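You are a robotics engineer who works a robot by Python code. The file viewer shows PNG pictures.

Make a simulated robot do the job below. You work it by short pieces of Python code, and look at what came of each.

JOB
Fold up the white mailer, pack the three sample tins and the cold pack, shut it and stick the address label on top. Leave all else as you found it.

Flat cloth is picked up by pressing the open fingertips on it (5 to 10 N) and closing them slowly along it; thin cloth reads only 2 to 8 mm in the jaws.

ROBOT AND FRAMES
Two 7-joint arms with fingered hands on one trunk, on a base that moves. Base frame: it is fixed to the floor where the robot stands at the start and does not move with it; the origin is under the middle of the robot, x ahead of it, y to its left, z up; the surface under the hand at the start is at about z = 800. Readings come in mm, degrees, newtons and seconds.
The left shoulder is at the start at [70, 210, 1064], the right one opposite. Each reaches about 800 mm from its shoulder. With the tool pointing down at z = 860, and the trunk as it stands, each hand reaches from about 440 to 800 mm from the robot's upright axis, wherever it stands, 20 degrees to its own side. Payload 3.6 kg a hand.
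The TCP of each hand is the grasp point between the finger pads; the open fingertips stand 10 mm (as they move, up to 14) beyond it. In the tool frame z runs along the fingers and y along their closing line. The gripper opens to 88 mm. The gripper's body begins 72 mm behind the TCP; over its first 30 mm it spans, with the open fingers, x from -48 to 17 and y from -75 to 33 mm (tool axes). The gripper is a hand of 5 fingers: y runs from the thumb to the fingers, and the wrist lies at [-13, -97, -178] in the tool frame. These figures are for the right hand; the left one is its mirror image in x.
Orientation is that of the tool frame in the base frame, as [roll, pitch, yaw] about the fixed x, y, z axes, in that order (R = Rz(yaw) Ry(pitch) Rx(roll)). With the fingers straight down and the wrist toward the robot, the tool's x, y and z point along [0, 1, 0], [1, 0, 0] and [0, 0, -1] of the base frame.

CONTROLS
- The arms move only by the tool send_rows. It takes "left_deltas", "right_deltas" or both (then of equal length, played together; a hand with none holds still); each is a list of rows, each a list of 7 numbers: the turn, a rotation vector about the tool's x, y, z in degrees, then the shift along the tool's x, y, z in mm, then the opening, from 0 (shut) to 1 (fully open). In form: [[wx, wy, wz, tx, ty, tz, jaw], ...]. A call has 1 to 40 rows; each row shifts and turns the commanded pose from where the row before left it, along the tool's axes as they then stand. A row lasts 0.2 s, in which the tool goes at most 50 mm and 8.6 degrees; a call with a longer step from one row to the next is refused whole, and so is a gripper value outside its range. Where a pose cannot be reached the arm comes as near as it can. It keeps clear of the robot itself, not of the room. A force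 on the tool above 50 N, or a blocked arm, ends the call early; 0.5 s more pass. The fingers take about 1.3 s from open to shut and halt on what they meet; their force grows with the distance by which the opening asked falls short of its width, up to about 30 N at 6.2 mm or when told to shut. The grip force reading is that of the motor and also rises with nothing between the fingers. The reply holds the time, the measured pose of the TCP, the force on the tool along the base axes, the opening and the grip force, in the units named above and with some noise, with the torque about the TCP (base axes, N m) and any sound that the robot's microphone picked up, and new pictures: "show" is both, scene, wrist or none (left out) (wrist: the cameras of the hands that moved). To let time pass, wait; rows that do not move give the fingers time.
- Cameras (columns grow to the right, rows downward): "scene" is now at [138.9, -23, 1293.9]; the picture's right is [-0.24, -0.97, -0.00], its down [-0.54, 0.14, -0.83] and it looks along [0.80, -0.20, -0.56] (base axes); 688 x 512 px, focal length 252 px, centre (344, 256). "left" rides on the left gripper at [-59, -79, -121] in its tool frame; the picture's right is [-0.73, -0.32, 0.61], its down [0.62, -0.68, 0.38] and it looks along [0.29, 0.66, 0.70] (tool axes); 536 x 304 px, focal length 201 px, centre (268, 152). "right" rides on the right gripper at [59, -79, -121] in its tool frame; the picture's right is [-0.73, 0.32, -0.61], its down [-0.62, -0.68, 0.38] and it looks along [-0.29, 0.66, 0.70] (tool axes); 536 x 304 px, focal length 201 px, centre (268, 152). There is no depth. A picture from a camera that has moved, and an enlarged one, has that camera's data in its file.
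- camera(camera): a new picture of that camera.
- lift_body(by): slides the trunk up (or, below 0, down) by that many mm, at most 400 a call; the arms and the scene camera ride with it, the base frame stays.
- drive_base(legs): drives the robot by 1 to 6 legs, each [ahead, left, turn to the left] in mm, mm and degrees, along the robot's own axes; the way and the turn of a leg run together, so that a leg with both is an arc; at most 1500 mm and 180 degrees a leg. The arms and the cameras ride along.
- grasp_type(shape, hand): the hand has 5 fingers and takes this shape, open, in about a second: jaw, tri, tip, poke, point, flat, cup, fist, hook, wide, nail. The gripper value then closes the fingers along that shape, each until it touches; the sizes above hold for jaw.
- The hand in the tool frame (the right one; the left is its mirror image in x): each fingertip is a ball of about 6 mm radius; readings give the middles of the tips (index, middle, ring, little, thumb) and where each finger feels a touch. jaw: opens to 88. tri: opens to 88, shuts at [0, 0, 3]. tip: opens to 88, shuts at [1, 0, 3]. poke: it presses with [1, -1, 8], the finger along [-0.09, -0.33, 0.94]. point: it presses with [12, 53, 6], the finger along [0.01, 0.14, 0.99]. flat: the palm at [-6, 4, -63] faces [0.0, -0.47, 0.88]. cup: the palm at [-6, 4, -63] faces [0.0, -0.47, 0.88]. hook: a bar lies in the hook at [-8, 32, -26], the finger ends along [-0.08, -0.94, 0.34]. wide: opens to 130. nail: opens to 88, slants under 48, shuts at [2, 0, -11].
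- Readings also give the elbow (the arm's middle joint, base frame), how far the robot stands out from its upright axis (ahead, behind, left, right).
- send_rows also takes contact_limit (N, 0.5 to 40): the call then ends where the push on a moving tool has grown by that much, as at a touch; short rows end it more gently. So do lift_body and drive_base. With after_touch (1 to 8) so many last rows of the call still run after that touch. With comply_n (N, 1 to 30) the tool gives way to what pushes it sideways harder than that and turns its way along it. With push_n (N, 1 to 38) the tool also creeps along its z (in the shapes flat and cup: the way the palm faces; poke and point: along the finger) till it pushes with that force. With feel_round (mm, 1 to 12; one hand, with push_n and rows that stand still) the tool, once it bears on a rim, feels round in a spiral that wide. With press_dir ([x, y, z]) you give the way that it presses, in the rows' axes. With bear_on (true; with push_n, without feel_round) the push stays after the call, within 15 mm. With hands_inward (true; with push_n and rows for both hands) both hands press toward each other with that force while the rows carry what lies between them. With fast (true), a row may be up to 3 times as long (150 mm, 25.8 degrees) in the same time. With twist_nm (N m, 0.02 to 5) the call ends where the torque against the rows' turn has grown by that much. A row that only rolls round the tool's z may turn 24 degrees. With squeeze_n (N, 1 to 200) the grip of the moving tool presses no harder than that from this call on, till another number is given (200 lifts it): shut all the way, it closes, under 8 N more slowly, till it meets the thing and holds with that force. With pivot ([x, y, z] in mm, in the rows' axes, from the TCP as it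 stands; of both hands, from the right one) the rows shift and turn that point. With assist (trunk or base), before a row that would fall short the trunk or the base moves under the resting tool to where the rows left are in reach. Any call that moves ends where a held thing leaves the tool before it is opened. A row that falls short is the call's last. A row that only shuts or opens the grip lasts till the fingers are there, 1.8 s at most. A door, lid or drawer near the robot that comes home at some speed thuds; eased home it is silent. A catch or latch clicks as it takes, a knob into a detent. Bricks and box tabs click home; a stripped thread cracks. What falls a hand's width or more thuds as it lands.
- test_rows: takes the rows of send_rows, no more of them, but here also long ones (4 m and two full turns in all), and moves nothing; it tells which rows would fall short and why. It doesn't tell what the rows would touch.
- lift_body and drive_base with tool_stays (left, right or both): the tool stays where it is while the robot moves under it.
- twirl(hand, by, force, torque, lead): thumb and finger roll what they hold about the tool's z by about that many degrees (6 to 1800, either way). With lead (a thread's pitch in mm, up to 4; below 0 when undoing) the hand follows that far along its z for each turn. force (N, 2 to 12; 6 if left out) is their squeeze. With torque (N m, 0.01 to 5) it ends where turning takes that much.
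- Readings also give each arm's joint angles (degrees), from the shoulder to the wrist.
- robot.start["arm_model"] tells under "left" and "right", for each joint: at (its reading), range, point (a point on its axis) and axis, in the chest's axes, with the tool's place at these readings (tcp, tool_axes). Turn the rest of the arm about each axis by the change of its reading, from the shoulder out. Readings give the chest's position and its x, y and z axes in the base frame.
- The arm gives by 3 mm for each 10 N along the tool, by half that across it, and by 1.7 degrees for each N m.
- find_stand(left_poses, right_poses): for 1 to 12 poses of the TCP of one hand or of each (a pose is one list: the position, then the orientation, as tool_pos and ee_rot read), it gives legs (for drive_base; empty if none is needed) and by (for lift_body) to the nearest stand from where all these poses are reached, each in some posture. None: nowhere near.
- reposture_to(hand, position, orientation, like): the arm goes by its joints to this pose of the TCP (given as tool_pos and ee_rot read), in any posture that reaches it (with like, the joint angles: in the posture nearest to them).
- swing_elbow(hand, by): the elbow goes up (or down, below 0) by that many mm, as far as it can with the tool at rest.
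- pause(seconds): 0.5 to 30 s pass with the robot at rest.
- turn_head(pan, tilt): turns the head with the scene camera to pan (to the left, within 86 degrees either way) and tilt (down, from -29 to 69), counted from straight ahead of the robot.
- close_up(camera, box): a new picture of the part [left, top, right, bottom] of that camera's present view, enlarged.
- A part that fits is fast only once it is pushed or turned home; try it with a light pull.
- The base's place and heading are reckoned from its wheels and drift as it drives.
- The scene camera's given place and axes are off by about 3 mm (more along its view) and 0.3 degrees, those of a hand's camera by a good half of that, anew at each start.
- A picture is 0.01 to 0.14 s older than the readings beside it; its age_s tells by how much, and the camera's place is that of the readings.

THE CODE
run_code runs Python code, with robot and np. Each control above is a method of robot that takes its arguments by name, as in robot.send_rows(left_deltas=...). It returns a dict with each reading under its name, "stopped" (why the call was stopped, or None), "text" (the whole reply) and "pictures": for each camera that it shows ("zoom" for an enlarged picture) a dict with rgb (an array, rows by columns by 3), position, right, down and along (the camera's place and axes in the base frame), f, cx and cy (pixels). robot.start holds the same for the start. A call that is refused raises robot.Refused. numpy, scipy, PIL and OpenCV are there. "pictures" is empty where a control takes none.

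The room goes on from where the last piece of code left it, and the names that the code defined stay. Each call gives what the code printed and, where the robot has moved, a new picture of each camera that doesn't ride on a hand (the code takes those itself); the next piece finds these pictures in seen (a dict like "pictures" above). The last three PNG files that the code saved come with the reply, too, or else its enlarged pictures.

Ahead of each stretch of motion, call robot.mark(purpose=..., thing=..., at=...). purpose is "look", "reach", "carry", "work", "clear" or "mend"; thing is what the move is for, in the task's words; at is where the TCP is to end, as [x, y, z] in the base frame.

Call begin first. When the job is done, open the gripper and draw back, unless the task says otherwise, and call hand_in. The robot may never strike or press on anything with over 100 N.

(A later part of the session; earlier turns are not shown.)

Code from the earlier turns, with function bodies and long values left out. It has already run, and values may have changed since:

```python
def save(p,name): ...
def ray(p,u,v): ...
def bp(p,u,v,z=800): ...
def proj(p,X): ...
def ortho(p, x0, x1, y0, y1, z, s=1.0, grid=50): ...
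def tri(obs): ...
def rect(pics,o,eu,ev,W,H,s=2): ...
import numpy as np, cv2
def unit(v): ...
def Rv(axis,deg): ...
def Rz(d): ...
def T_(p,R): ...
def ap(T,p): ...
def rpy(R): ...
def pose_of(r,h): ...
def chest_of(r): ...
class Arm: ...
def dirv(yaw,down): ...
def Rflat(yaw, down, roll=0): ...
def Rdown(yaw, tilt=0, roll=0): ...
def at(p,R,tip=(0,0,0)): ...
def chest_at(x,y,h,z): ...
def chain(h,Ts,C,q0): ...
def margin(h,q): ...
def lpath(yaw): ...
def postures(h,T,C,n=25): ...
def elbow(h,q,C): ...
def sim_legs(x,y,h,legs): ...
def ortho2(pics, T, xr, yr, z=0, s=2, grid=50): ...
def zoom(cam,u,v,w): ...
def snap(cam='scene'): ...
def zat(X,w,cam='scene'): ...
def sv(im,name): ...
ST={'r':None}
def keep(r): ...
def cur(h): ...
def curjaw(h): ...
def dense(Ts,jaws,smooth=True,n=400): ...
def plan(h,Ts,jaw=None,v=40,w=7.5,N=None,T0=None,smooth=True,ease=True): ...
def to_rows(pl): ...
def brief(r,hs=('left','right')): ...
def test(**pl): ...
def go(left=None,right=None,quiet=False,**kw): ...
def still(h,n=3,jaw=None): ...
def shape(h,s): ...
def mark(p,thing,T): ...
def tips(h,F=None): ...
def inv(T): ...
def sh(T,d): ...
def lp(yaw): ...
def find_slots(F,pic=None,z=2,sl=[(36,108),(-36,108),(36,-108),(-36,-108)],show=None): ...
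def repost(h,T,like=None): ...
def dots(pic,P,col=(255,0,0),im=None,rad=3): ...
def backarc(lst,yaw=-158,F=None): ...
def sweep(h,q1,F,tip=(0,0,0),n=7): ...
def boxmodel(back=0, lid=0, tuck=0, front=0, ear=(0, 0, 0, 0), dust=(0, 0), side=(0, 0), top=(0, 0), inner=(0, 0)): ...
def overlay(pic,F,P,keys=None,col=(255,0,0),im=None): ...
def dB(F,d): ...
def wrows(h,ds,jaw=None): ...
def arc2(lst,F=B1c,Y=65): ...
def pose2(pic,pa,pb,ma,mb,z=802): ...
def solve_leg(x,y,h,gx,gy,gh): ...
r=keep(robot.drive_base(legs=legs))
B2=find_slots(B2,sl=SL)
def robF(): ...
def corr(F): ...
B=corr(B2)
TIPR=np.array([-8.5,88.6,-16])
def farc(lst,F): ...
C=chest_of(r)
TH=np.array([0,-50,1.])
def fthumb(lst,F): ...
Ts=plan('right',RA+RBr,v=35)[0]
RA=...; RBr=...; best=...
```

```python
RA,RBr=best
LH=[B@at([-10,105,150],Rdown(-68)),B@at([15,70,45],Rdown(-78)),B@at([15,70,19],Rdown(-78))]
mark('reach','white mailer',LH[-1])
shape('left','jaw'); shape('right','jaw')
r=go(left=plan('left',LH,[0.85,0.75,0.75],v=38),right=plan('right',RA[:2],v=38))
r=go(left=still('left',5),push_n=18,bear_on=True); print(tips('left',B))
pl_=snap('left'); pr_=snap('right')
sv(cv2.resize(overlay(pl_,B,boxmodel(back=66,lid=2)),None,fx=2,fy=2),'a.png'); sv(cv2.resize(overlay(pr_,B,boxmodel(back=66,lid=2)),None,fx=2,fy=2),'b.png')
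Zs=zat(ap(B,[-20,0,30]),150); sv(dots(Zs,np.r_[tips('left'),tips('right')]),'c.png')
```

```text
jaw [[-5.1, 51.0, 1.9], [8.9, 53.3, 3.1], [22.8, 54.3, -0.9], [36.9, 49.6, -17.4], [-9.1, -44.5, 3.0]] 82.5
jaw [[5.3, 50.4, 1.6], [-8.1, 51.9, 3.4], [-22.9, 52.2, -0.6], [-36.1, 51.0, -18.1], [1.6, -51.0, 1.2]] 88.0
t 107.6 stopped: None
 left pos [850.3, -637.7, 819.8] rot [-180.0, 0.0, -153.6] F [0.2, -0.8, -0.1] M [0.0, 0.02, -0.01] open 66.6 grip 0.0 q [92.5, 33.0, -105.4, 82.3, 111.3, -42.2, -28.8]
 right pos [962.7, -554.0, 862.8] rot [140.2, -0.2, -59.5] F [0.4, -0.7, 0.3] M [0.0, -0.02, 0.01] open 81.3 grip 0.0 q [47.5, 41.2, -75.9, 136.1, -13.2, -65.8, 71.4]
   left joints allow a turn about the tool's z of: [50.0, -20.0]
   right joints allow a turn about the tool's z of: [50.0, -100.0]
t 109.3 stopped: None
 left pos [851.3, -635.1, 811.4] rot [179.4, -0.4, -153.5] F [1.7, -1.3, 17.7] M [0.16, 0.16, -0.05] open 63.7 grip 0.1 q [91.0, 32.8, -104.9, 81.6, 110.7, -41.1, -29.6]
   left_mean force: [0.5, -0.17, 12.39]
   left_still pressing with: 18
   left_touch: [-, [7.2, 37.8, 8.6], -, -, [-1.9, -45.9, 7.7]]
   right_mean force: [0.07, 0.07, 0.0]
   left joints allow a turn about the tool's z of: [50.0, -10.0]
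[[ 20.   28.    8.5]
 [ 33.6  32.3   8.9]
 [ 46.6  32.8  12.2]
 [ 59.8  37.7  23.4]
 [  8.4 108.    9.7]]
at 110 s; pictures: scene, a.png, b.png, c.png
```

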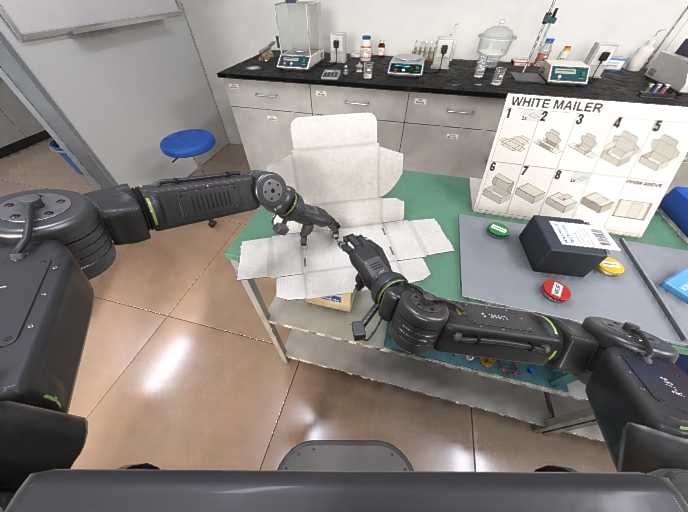

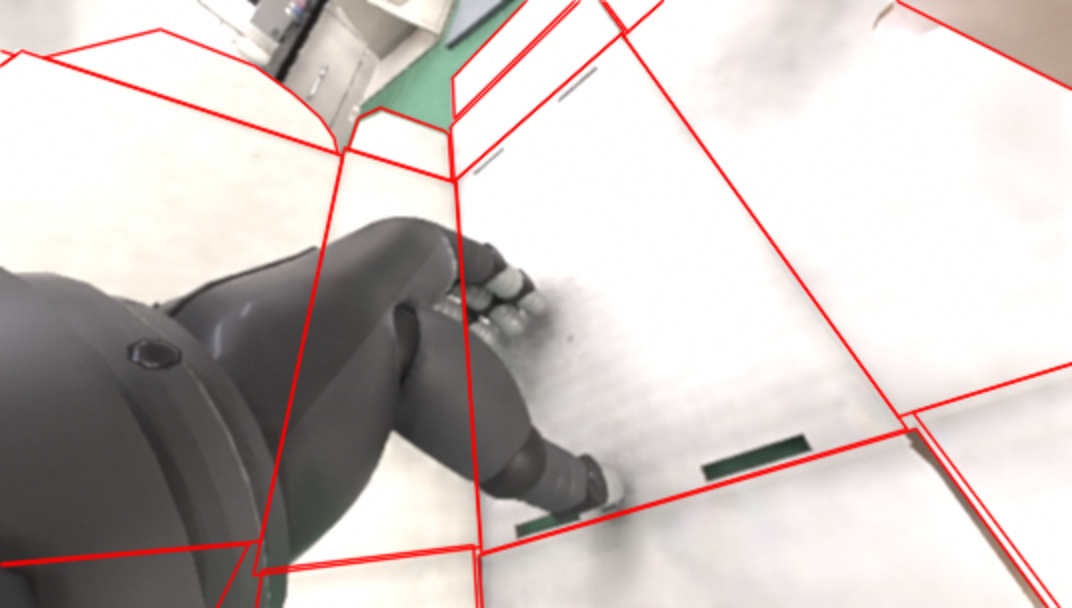

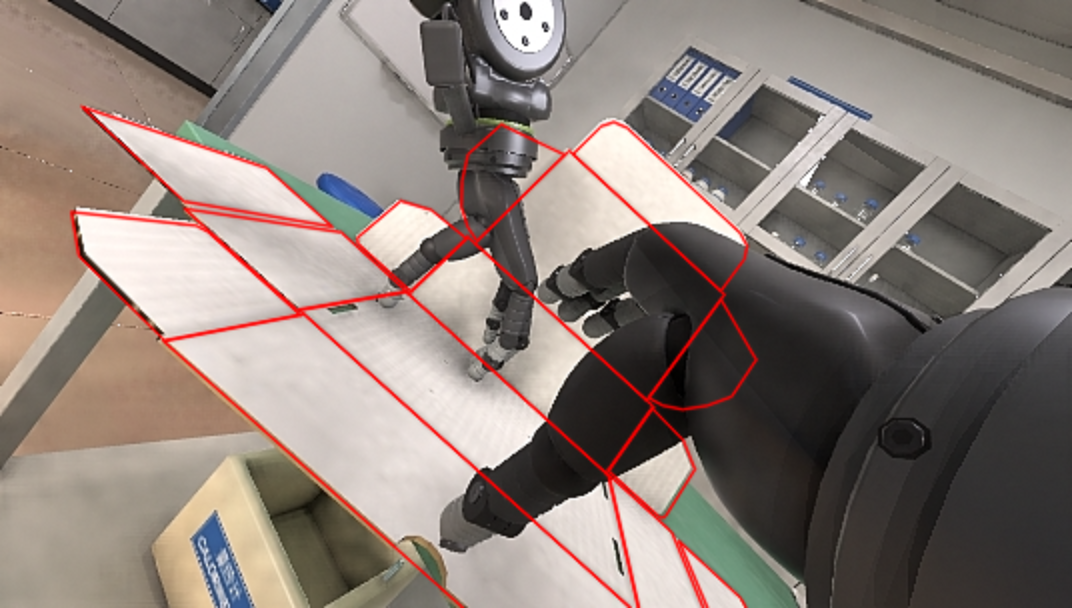

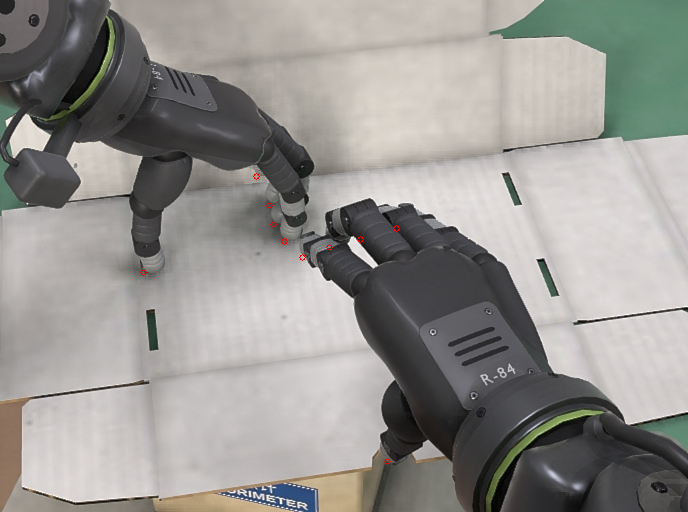

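```python
print(r['right_fingertips'],r['right_opening'],r.get('right_touch'),r['right_finger_force'],ST['jaw_right'])
sv(zat(tips('right')[1],200,'left'),'a.png'); sv(snap('right'),'b.png')
```

```text
[[5.3, 50.4, 1.6], [-9.0, 50.8, 3.3], [-23.1, 49.3, -0.5], [-35.5, 48.4, -15.7], [0.2, -50.4, 0.9]] 81.3 None 0.1 1.0
at 113 s; pictures: a.png, b.png
```

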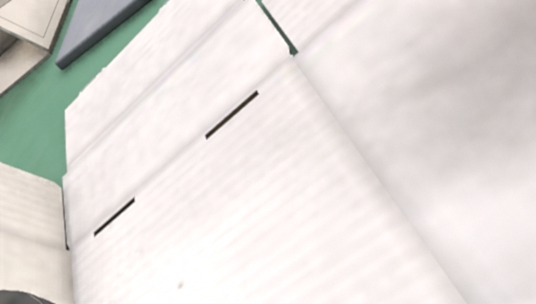

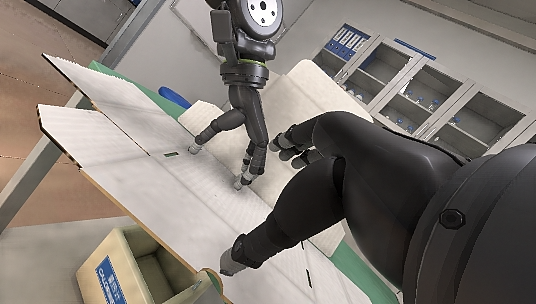

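```python
mark('work','white mailer',RBr[-1])
r=go(right=plan('right',RA[2:]+RBr[:4],v=18)); print(tips('right',B)[4],r.get('right_touch'))
sv(overlay(snap('right'),B,boxmodel(back=66,lid=2,front=75),['front','efl','base']),'a.png')
```

```text
t 115.8 stopped: None
 right pos [914.1, -578.1, 886.8] rot [133.2, -0.2, -67.6] F [4.6, -1.9, -1.9] M [-0.07, -0.03, -0.08] open 80.7 grip 0.1 q [48.5, 31.2, -73.4, 126.1, -20.9, -70.1, 72.9]
   left_still pressing with: 18
   left_touch: [-, [7.5, 42.5, 10.6], -, -, [-3.8, -41.5, 9.3]]
   right_touch: [-, -, -, -, [2.6, -46.4, 0.7]]
   right joints allow a turn about the tool's z of: [50.0, -110.0]
[-92.4  25.2  49.1] [None, None, None, None, [2.6, -46.4, 0.7]]
at 116 s; pictures: scene, a.png
```

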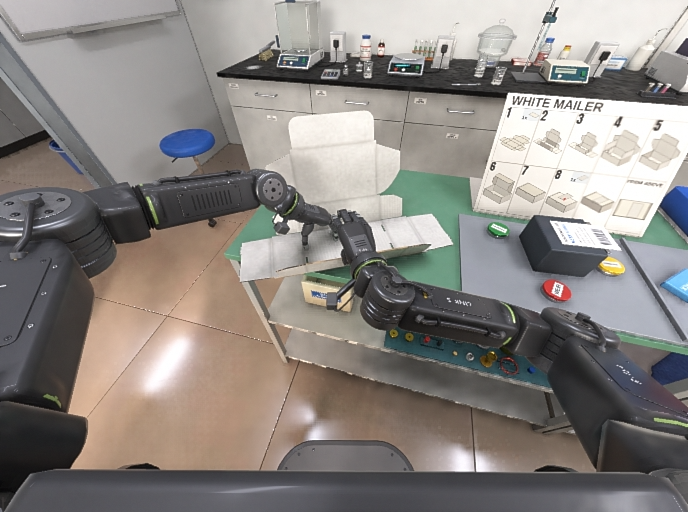

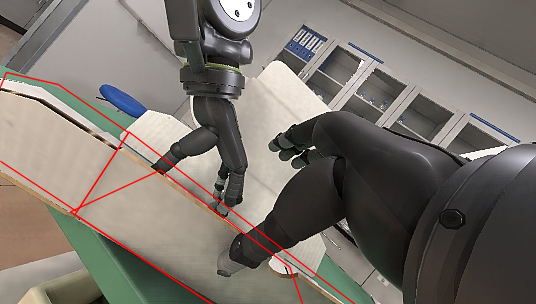

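```python
r=go(left=still('left',4),push_n=26,bear_on=True); print(tips('left',B))
Zs=zat(ap(B,[0,0,20]),250); sv(cv2.resize(overlay(Zs,B2,boxmodel(back=66,lid=2,front=70)),None,fx=1.5,fy=1.5),'a.png')
sv(cv2.resize(overlay(snap('left'),B,boxmodel(back=66,lid=2,front=70)),None,fx=2,fy=2),'b.png')
```

```text
t 118.9 stopped: None
 left pos [852.0, -634.5, 812.7] rot [179.7, -0.2, -153.3] F [0.1, -0.3, 25.8] M [-0.04, -0.12, -0.03] open 63.4 grip 0.8 q [90.9, 32.3, -104.7, 80.9, 110.9, -41.8, -29.6]
   left_mean force: [-0.69, 0.0, 22.86]
   left_still pressing with: 26
   left_touch: [[-8.4, 38.4, 9.8], [6.7, 39.2, 9.4], -, -, [-2.4, -42.2, 8.3]]
   right_mean force: [1.67, 0.85, -3.78]
   right_touch: [-, -, -, -, [0.2, -46.2, 2.1]]
   left joints allow a turn about the tool's z of: [50.0, -10.0]
[[ 19.4  31.7   8.9]
 [ 33.   30.7  10.2]
 [ 45.9  32.5  13.2]
 [ 58.5  36.4  24.9]
 [  8.  103.6   9.6]]
at 120 s; pictures: scene, a.png, b.png
```

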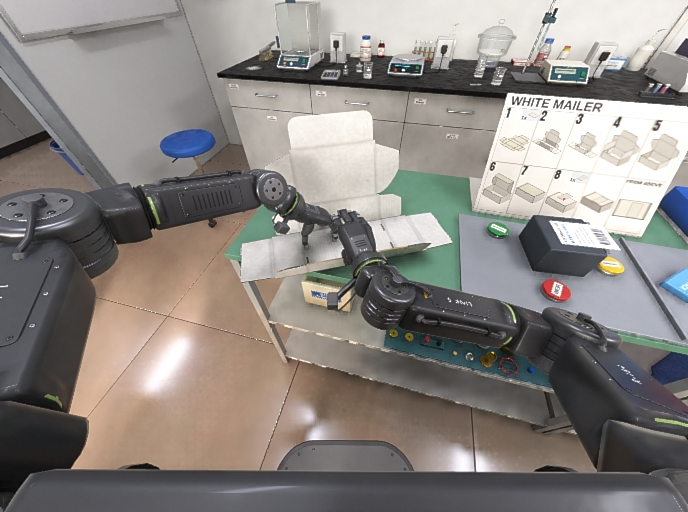

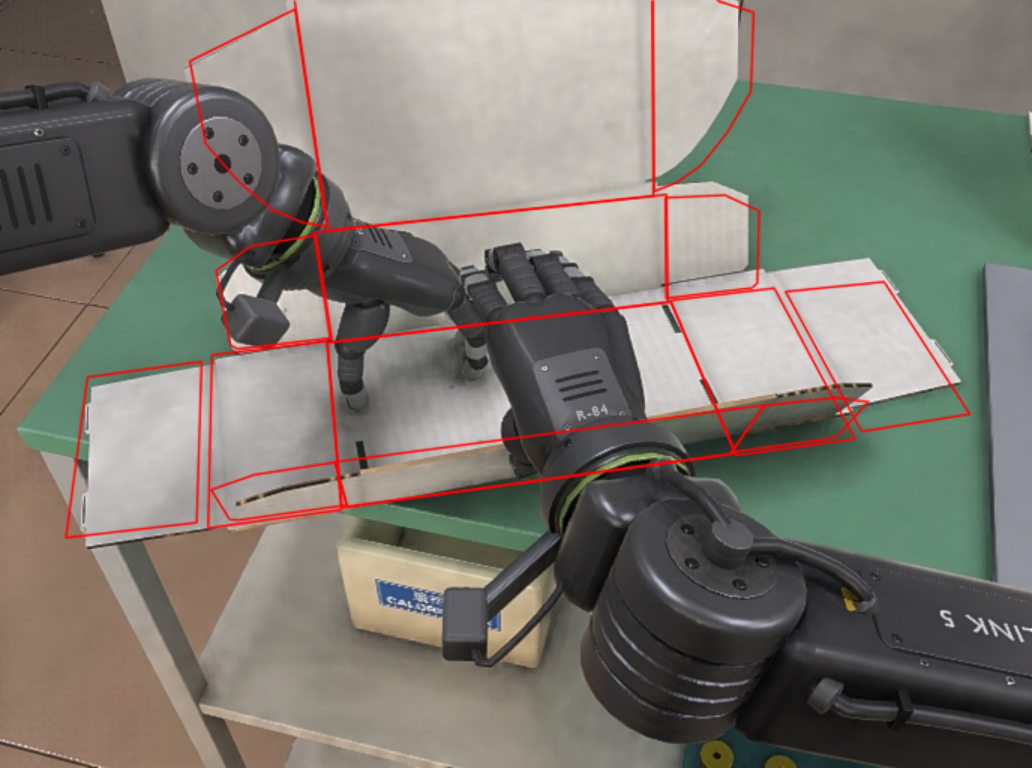

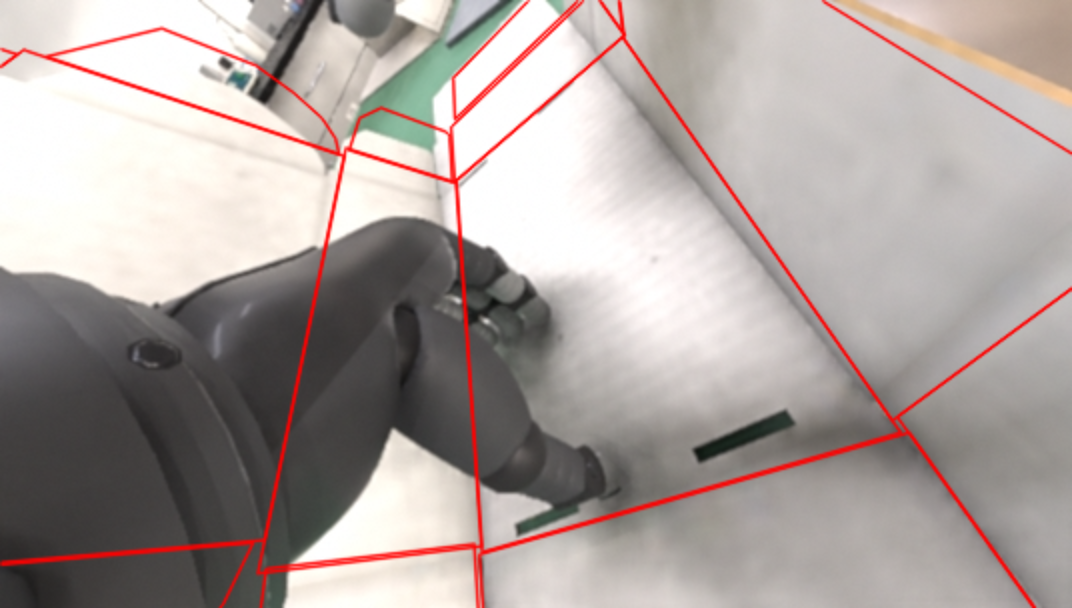

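```python
B2=pose2(Zs,(88/1.5,548/1.5),(868/1.5,259/1.5),(-64.5,270),(64.5,-270)); Bo=B; B=corr(B2); print((inv(Bo)@B)[:3,3],rpy((inv(Bo)@B)[:3,:3]),tips('right',B)[4],tips('left',B)[0])
RBr=fthumb([(80,51,46,4,24),(100,50,41,2,18),(120,49,37,0,13),(136,49,34,-2,10)],B)
r=go(right=plan('right',RBr,v=14)); print(tips('right',B)[4])
a=np.radians(143); d=dB(B,[np.sin(a),0,np.cos(a)])
r=go(right=wrows('right',[d*3]*5),contact_limit=3); print(tips('right',B))
r=keep(robot.pause(seconds=2)); print(B[:3,:3].T@r['right_mean force'])
Zs=zat(ap(B,[0,0,20]),250); sv(cv2.resize(overlay(Zs,B2,boxmodel(back=66,lid=2,front=143)),None,fx=1.5,fy=1.5),'a.png')
sv(cv2.resize(overlay(snap('left'),B,boxmodel(back=66,lid=2,front=143)),None,fx=2,fy=2),'b.png')
```

```text
len 550.9 555.2
[ 7.9 -5.8  0. ] [0.  0.  3.9] [-97.3  33.6  50.1] [14.  36.6  8.9]
t 123.7 stopped: None
 right pos [844.2, -571.5, 872.8] rot [146.0, -0.2, -73.5] F [4.1, -1.5, 1.3] M [-0.03, -0.18, -0.08] open 77.4 grip 0.0 q [55.9, 26.0, -69.3, 110.6, -1.3, -70.7, 67.5]
   left_still pressing with: 26
   left_touch: [[-8.2, 39.2, 10.6], [7.5, 39.8, 10.0], -, -, [-3.0, -42.2, 9.0]]
   right_touch: [-, -, -, -, [-2.2, -46.6, 5.3]]
   right joints allow a turn about the tool's z of: [10.0, -70.0]
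[-39.7   9.   44.6]
t 125.2 stopped: stopped in row 4 (right hand): the force on the tool changed by as much as was asked; the commanded pose now lies on the row's line, as far along as the tool got
 right pos [840.2, -572.0, 870.2] rot [146.3, -0.1, -73.6] F [2.4, 1.5, 0.8] M [0.03, -0.13, 0.04] open 77.3 grip 0.0 q [55.8, 25.8, -69.1, 109.9, -1.3, -70.2, 67.2]
   left_still pressing with: 26
   left_touch: [[-7.0, 38.5, 9.8], [7.0, 40.1, 9.4], -, -, [-3.5, -42.6, 9.8]]
   right_touch: [-, -, -, -, [-2.0, -47.8, 5.2]]
   right joints allow a turn about the tool's z of: [30.0, -70.0]
   stopped in row 4 (right hand): the force on the tool changed by as much as was asked; the commanded pose now lies on the row's line, as far along as the tool got
[[ 47.3  12.8  96.8]
 [ 48.1  -1.5  95.6]
 [ 44.3 -15.5  97.9]
 [ 34.7 -27.6 110.1]
 [-35.2   9.2  42.8]]
[-2.9 -0.9  1.8]
at 128 s; pictures: scene, a.png, b.png
```

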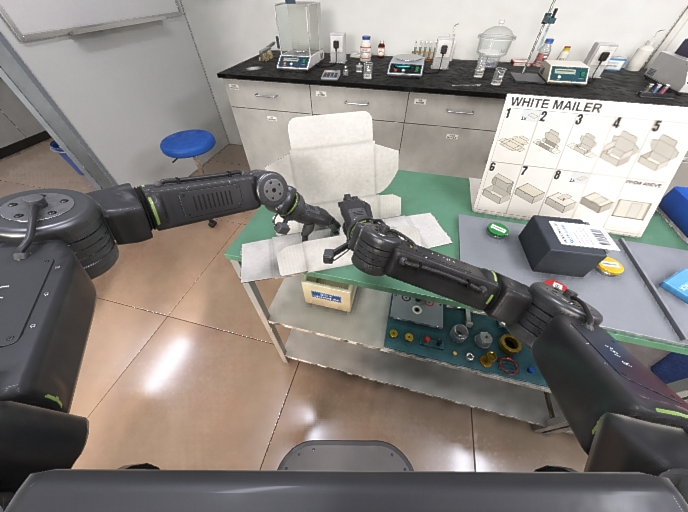

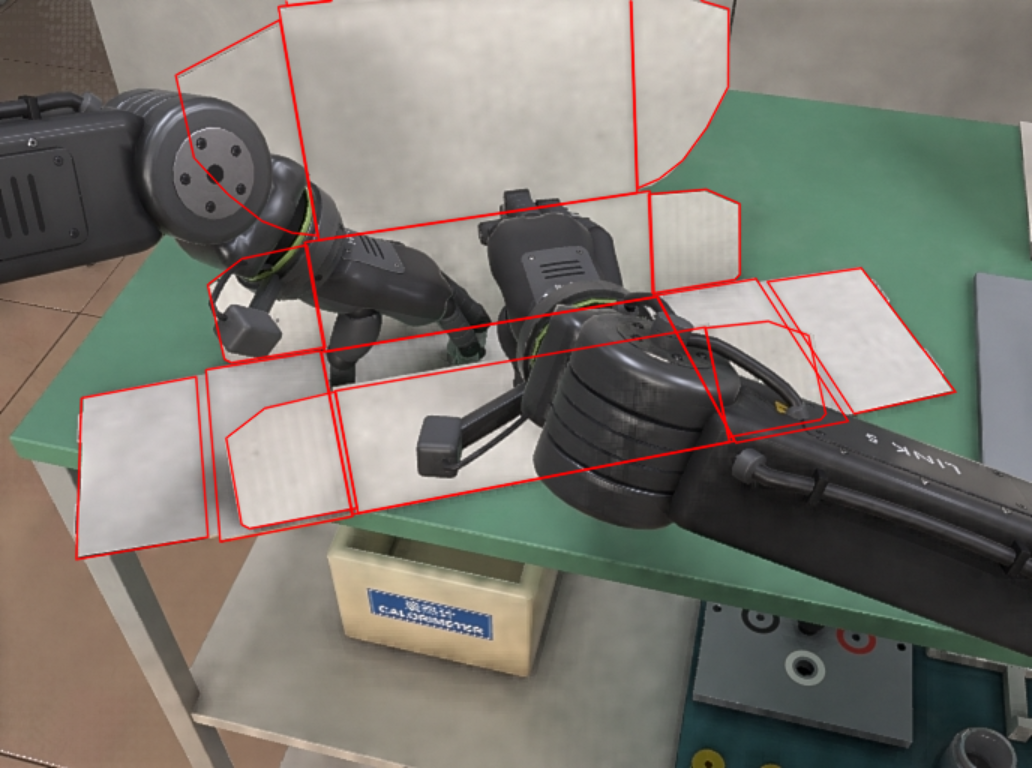

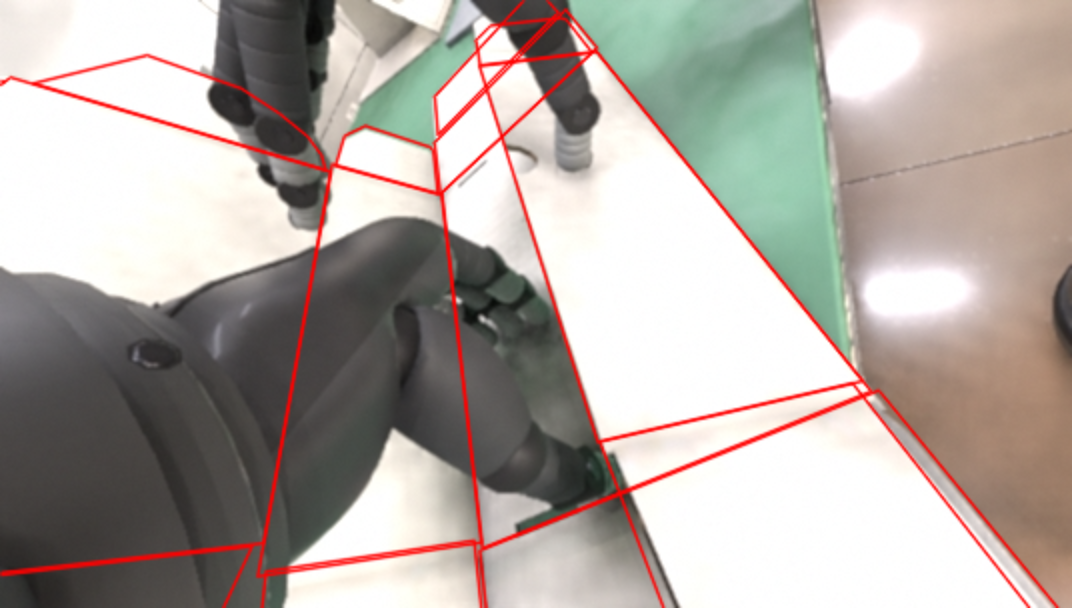

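```python
n=np.array([-np.sin(np.radians(37)),0,np.cos(np.radians(37))])
for s in (4,8,16):
    r=keep(robot.pause(seconds=s)); F=B[:3,:3].T@r['right_mean force']; print(r['time_s'],np.round(F,2).tolist(),round(float(F@n),2),r['right_torque'],tips('right',B)[4])
```

```text
134.1 [-2.53, -1.29, 1.98] 3.1 [0.04, -0.13, 0.06] [-35.5  10.1  41.4]
142.2 [-3.28, -1.14, 1.51] 3.18 [0.1, -0.15, 0.05] [-35.6  10.1  41.3]
158.3 [-2.88, -1.22, 1.66] 3.06 [0.06, -0.13, 0.04] [-34.7  11.8  41.2]
at 158 s; pictures: scene
```

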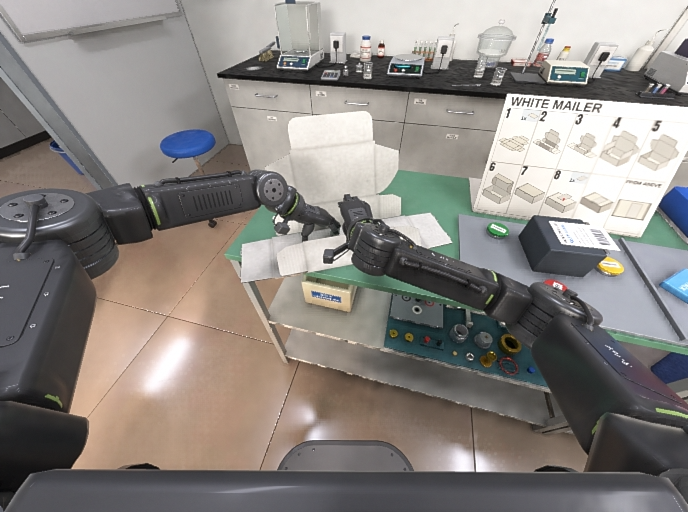

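```python
d=dB(B,-n)
r=go(right=wrows('right',[d*2.5]*4),contact_limit=7); print(tips('right',B)[4])
sv(cv2.resize(overlay(snap('left'),B,boxmodel(back=66,lid=2,front=147),['front','efl']),None,fx=2,fy=2),'a.png')
Rr=fthumb([(125,52,34,-2,8),(100,54,34,0,0),(80,55,32,3,-15),(62,58,28,6,-35)],B)
mark('clear','white mailer',Rr[-1])
r=go(right=plan('right',Rr,v=15)); print(tips('right',B)[4])
im=None; pl_=snap('left')
for a,c in ((70,(0,0,255)),(75,(0,200,0)),(80,(255,0,0))): im=overlay(pl_,B,boxmodel(front=a),['front','efl'],c,im)
sv(cv2.resize(im,None,fx=2,fy=2),'b.png')
Zs=zat(ap(B,[0,0,20]),250); sv(cv2.resize(overlay(Zs,B2,boxmodel(back=66,lid=2,front=75)),None,fx=1.5,fy=1.5),'c.png')
```

```text
t 161.7 stopped: stopped in row 4 (right hand): the force on the tool changed by as much as was asked; the commanded pose now lies on the row's line, as far along as the tool got
 right pos [840.1, -571.8, 868.6] rot [146.6, -0.2, -73.3] F [2.1, 1.3, 1.7] M [0.11, -0.19, 0.04] open 75.9 grip 0.1 q [55.7, 25.7, -68.9, 109.3, -0.6, -69.6, 66.7]
   left_still pressing with: 26
   left_touch: [[-7.0, 39.3, 8.7], [7.7, 40.1, 10.5], -, -, [-2.2, -42.0, 9.5]]
   right_touch: [-, -, -, -, [1.6, -48.9, 6.6]]
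   right joints allow a turn about the tool's z of: [30.0, -70.0]
   stopped in row 4 (right hand): the force on the tool changed by as much as was asked; the commanded pose now lies on the row's line, as far along as the tool got
[-35.1  11.3  41.4]
t 164.5 stopped: None
 right pos [888.6, -515.5, 870.5] rot [151.4, 0.5, -66.1] F [0.8, 0.3, 0.4] M [0.02, -0.02, 0.04] open 85.8 grip 0.1 q [54.8, 41.0, -67.3, 124.3, 11.3, -66.2, 62.0]
   left_still pressing with: 26
   left_touch: [[-7.5, 38.4, 8.6], [7.8, 40.6, 8.9], -, -, [-3.6, -41.0, 9.1]]
   right joints allow a turn about the tool's z of: [10.0, -240.0]
[-102.8  -33.4   45.9]
at 164 s; pictures: scene, a.png, b.png, c.png
```

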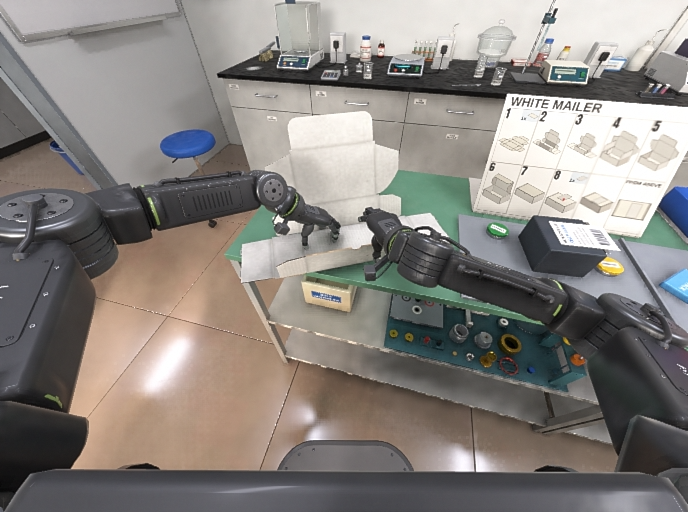

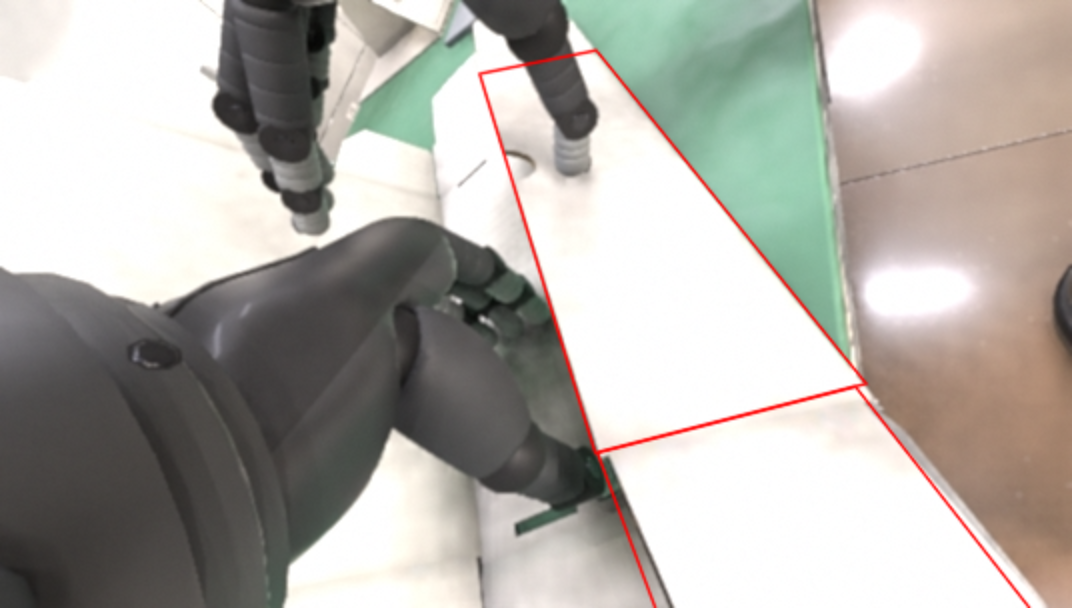

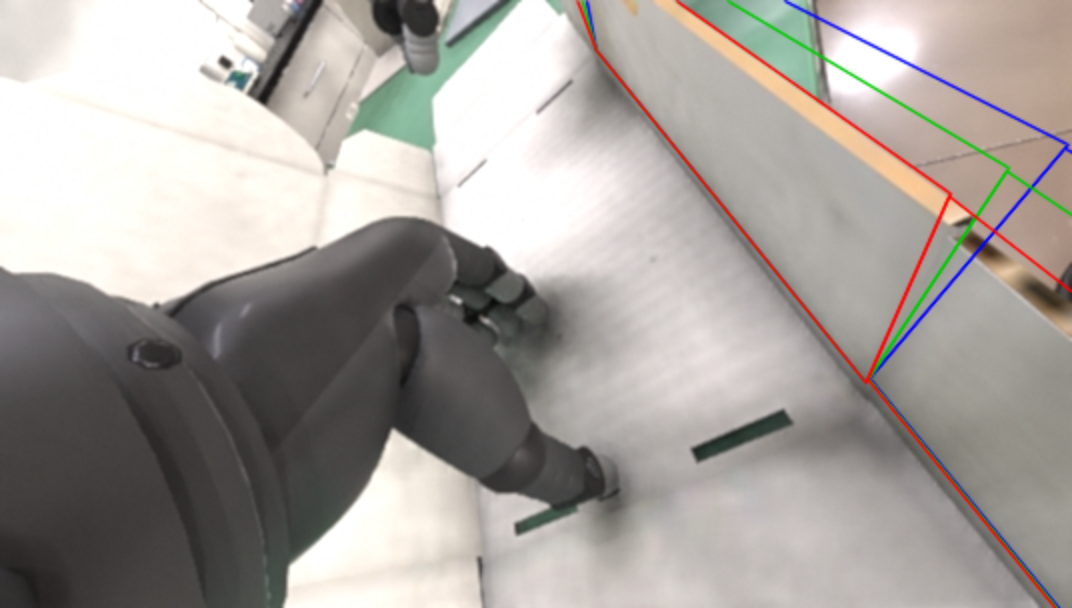

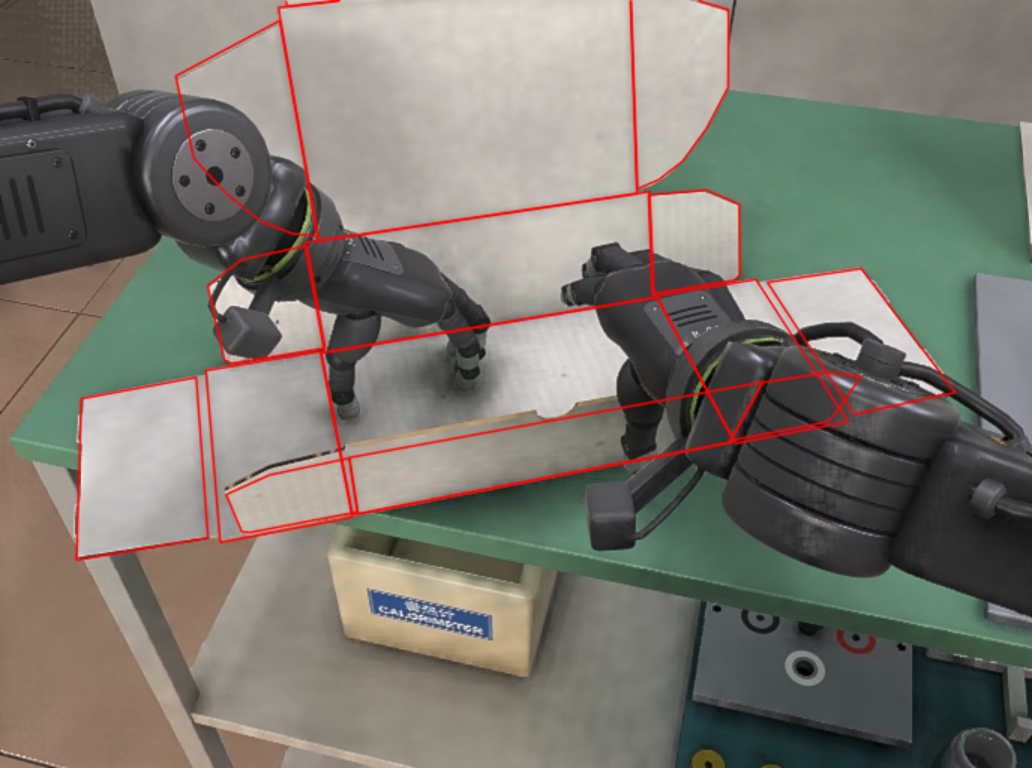

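```python
def fear_path(h,F,al=81):
    sg=-1 if h=='right' else 1; a=np.radians(al); IX=np.array([-5.*sg,49.5,2])
    def P(s,Y,z): return [-70-(z-2)/np.tan(a)+s/np.sin(a),sg*Y,z]
    out=[]
    for phi,d,z,yaw in [(0,46,24,14),(25,46,24,14),(50,46,25,12),(75,46,29,9),(100,45,34,6),(125,45,39,3),(143,46,42,0)]:
        p=np.radians(phi); s=d*np.sin(p)-8*np.cos(p); Y=114+d*np.cos(p)+8*np.sin(p)
        out.append(F@at(P(s,Y,z),Rdown(-sg*yaw,5),IX))
    pre=[F@at(P(-24,156,95),Rdown(-sg*14,8),IX),F@at(P(-20,160,30),Rdown(-sg*14,5),IX)]
    pin=F@at(P(0,75,44),Rdown(0,5))
    return pre,out,pin
pre,sw,pin=fear_path('right',B)
print(tips('right',B))
via=B@at([-75,-90,108],Rdown(10,18),[5,49.5,2])
t=test(right=plan('right',[via]+pre+sw+[pin],v=25))
```

```text
[[ -15.1  -19.5   93.2]
 [ -12.6  -33.7   92. ]
 [ -14.3  -48.    94.7]
 [ -21.2  -61.   107.8]
 [-102.8  -33.4   45.9]]
every row is in reach
right fingertips at the last pose, as now bent (base frame): [[844.0, -487.0, 846.0], [840.0, -473.0, 845.0], [835.0, -460.0, 848.0], [834.0, -447.0, 864.0], [937.0, -450.0, 838.0]]
at 164 s; pictures: scene
```

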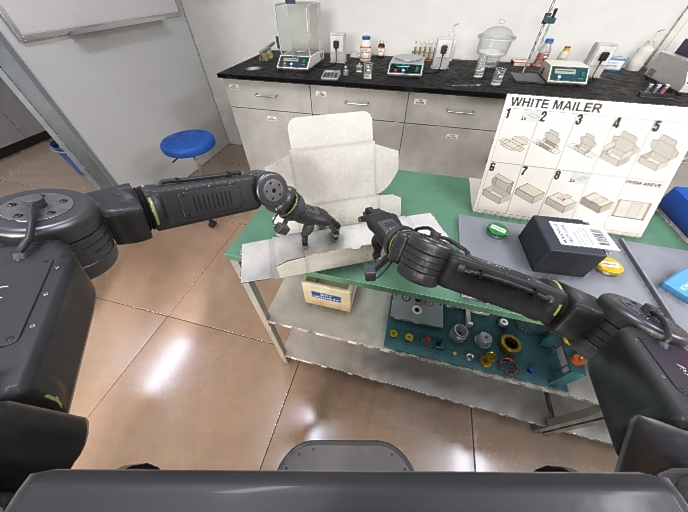

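```python
mark('reach','white mailer',pre[1])
r=go(right=plan('right',[via]+pre,v=35),quiet=True)
mark('work','white mailer',pin)
r=go(right=plan('right',sw,v=16)); print(tips('right',B))
pr_=snap('right'); sv(cv2.resize(overlay(pr_,B,boxmodel(back=66,front=80,ear=(0,0,0,143)),['front','efr','base']),None,fx=2,fy=2),'a.png')
sv(cv2.resize(overlay(snap('left'),B,boxmodel(back=66,front=80,ear=(0,0,0,143)),['front','efr','base']),None,fx=2,fy=2),'b.png')
```

```text
t 169.2 stopped: None
 right pos [900.9, -450.7, 839.0] rot [174.9, 0.1, -71.9] F [0.0, 0.8, 0.7] M [-0.05, -0.02, -0.03] open 84.8 grip 0.0 q [63.5, 46.4, -70.0, 119.9, 39.6, -75.1, 57.4]
   left_still pressing with: 26
   left_touch: [[-6.7, 38.8, 8.8], [6.8, 40.1, 9.9], -, -, [-1.8, -41.6, 9.2]]
   right_touch: [[10.5, 34.8, -32.8], -, -, -, -]
   right joints allow a turn about the tool's z of: [120.0, -140.0]
[[ -44.6  -82.1   41.5]
 [ -40.6  -96.2   40.2]
 [ -42.5 -110.3   43.9]
 [ -44.8 -122.6   59. ]
 [-141.3  -86.4   33.8]]
at 169 s; pictures: scene, a.png, b.png
```

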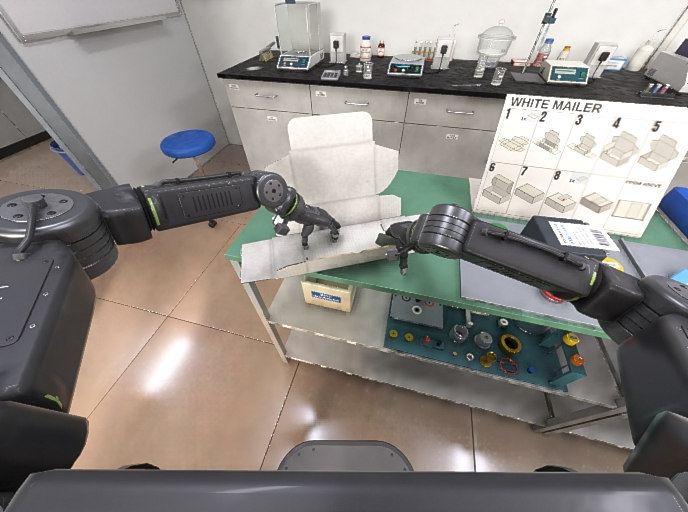

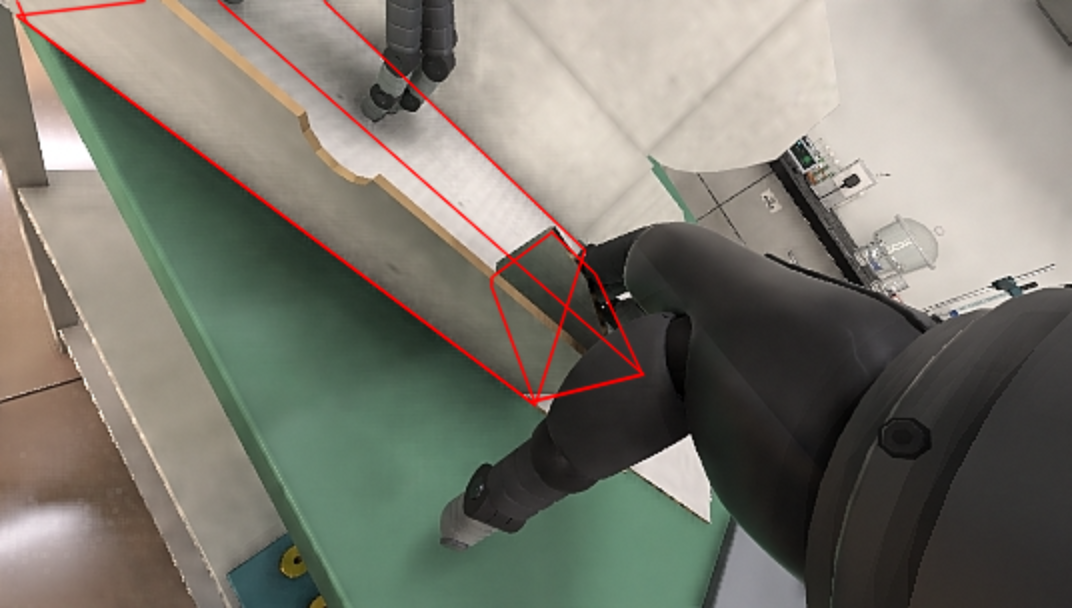

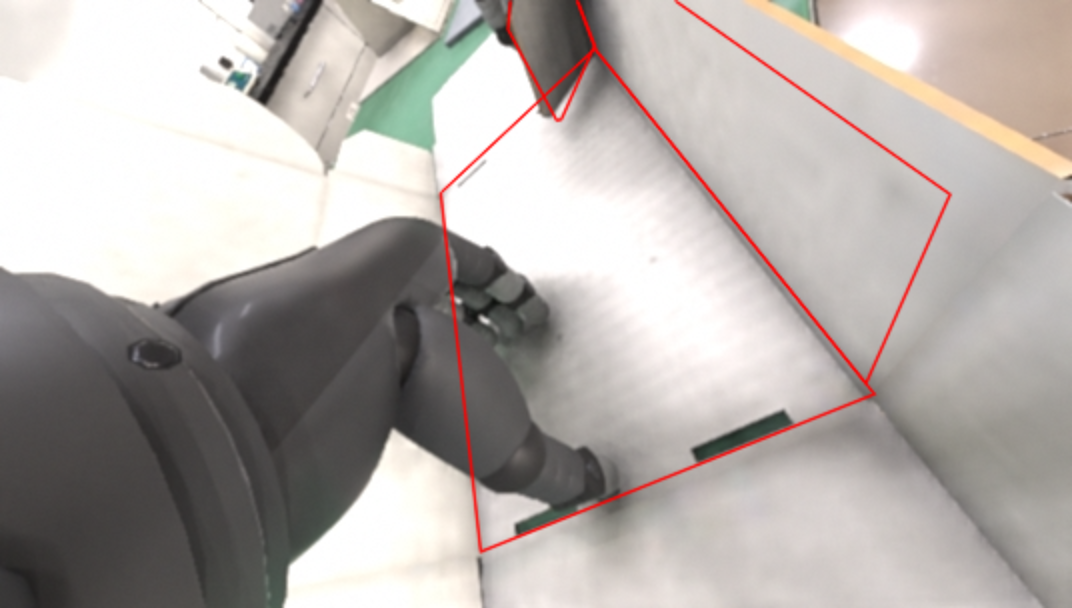

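```python
r=go(right=plan('right',[pin],0.25,v=8),squeeze_n=9,quiet=True)
r=go(right=still('right',2,0.0),squeeze_n=9); print(tips('right',B))
pr_=snap('right'); sv(cv2.resize(overlay(pr_,B,boxmodel(back=66,front=80,ear=(0,0,0,170)),['front','efr','base']),None,fx=2,fy=2),'a.png')
sv(zat(ap(B,[-70,-80,30]),160,'left'),'b.png')
```

```text
t 173.2 stopped: None
 right pos [889.3, -466.7, 842.3] rot [174.8, 0.1, -71.9] F [-1.2, -0.6, -0.7] M [-0.01, 0.02, 0.0] open 26.9 grip 4.1 q [69.8, 43.9, -75.8, 116.9, 41.2, -73.7, 60.1]
   left_mean force: [-1.03, 0.6, 25.58]
   left_still pressing with: 26
   left_touch: [[-7.0, 39.2, 9.2], [7.7, 40.0, 8.9], -, -, [-2.1, -42.1, 9.7]]
   right_mean force: [-0.77, -0.16, 0.02]
   right_touch: [[6.6, 10.1, 4.1], -, -, -, [1.1, -11.8, -0.8]]
   right joints allow a turn about the tool's z of: [120.0, -140.0]
[[ -61.9  -70.9   41.2]
 [ -56.9  -84.4   41.4]
 [ -61.9  -98.5   43.7]
 [ -61.5 -111.4   53.3]
 [ -91.1  -75.    40.1]]
at 173 s; pictures: scene, a.png, b.png
```

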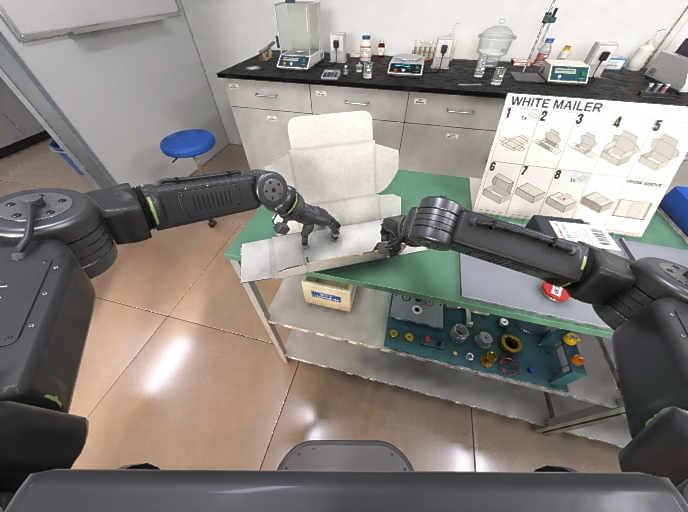

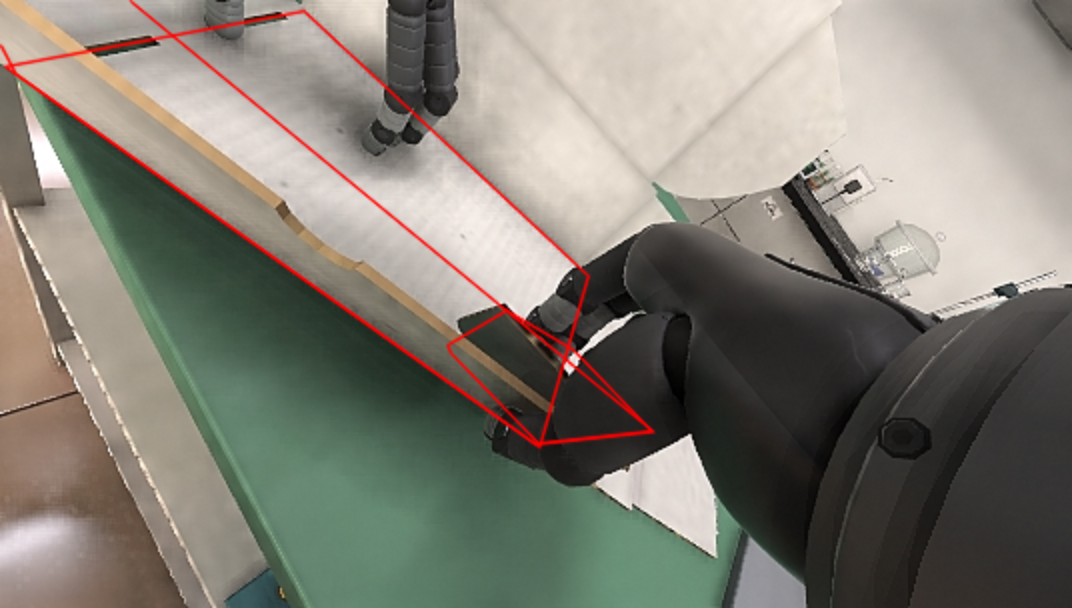

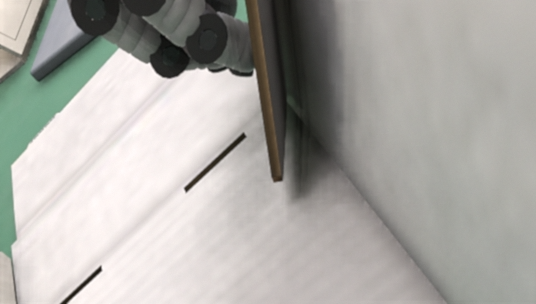

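```python
r=go(right=still('right',3,0.0),squeeze_n=16); print(tips('right',B))
sv(zat(ap(B,[-70,-80,30]),160,'left'),'a.png')
Tout=[sw[5],B@at([-32,-138,45],Rdown(8,5),[5,49.5,2])]
mark('clear','white mailer',Tout[-1])
r=go(right=plan('right',Tout,[0.9,1.0],v=15)); print(tips('right',B))
im=None; pr_=snap('right')
for a,c in ((80,(0,0,255)),(90,(0,200,0)),(100,(255,0,0))): im=overlay(pr_,B,boxmodel(front=80,ear=(0,0,0,a)),['front','efr'],c,im)
sv(cv2.resize(im,None,fx=2,fy=2),'b.png'); sv(zat(ap(B,[-50,-100,30]),200,'left'),'c.png')
```

```text
t 174.7 stopped: None
 right pos [889.5, -466.7, 842.9] rot [174.8, 0.1, -72.0] F [0.5, -0.2, 1.1] M [-0.02, 0.02, 0.0] open 12.3 grip 7.9 q [69.8, 43.9, -75.7, 117.0, 41.2, -73.8, 60.1]
   left_mean force: [-1.41, 0.45, 25.62]
   left_still pressing with: 26
   left_touch: [[-7.1, 38.9, 8.9], [6.1, 40.2, 9.8], -, -, [-2.1, -42.5, 9.1]]
   right_mean force: [0.25, -0.06, 0.12]
   right_touch: [[5.1, 4.8, 3.8], -, -, -, [0.7, -5.4, 1.0]]
   right joints allow a turn about the tool's z of: [120.0, -140.0]
[[ -66.8  -70.3   40.9]
 [ -63.5  -84.8   42.1]
 [ -68.6  -98.6   43.4]
 [ -69.  -111.5   53.7]
 [ -84.3  -74.1   40.7]]
t 177.2 stopped: None
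 right pos [870.9, -396.5, 842.0] rot [175.1, -0.3, -63.4] F [0.2, -0.4, 0.0] M [-0.02, 0.01, 0.01] open 81.8 grip 0.1 q [70.4, 56.2, -75.3, 113.1, 54.3, -58.2, 39.9]
   left_still pressing with: 26
   left_touch: [[-8.4, 39.5, 9.3], [7.2, 39.2, 10.3], -, -, [-3.6, -43.4, 9.1]]
   right joints allow a turn about the tool's z of: [130.0, -110.0]
[[ -35.2 -136.6   42.6]
 [ -30.1 -149.4   42.2]
 [ -29.1 -163.6   46. ]
 [ -29.8 -176.8   61.5]
 [-128.3 -154.4   35.4]]
at 177 s; pictures: scene, a.png, b.png, c.png
```

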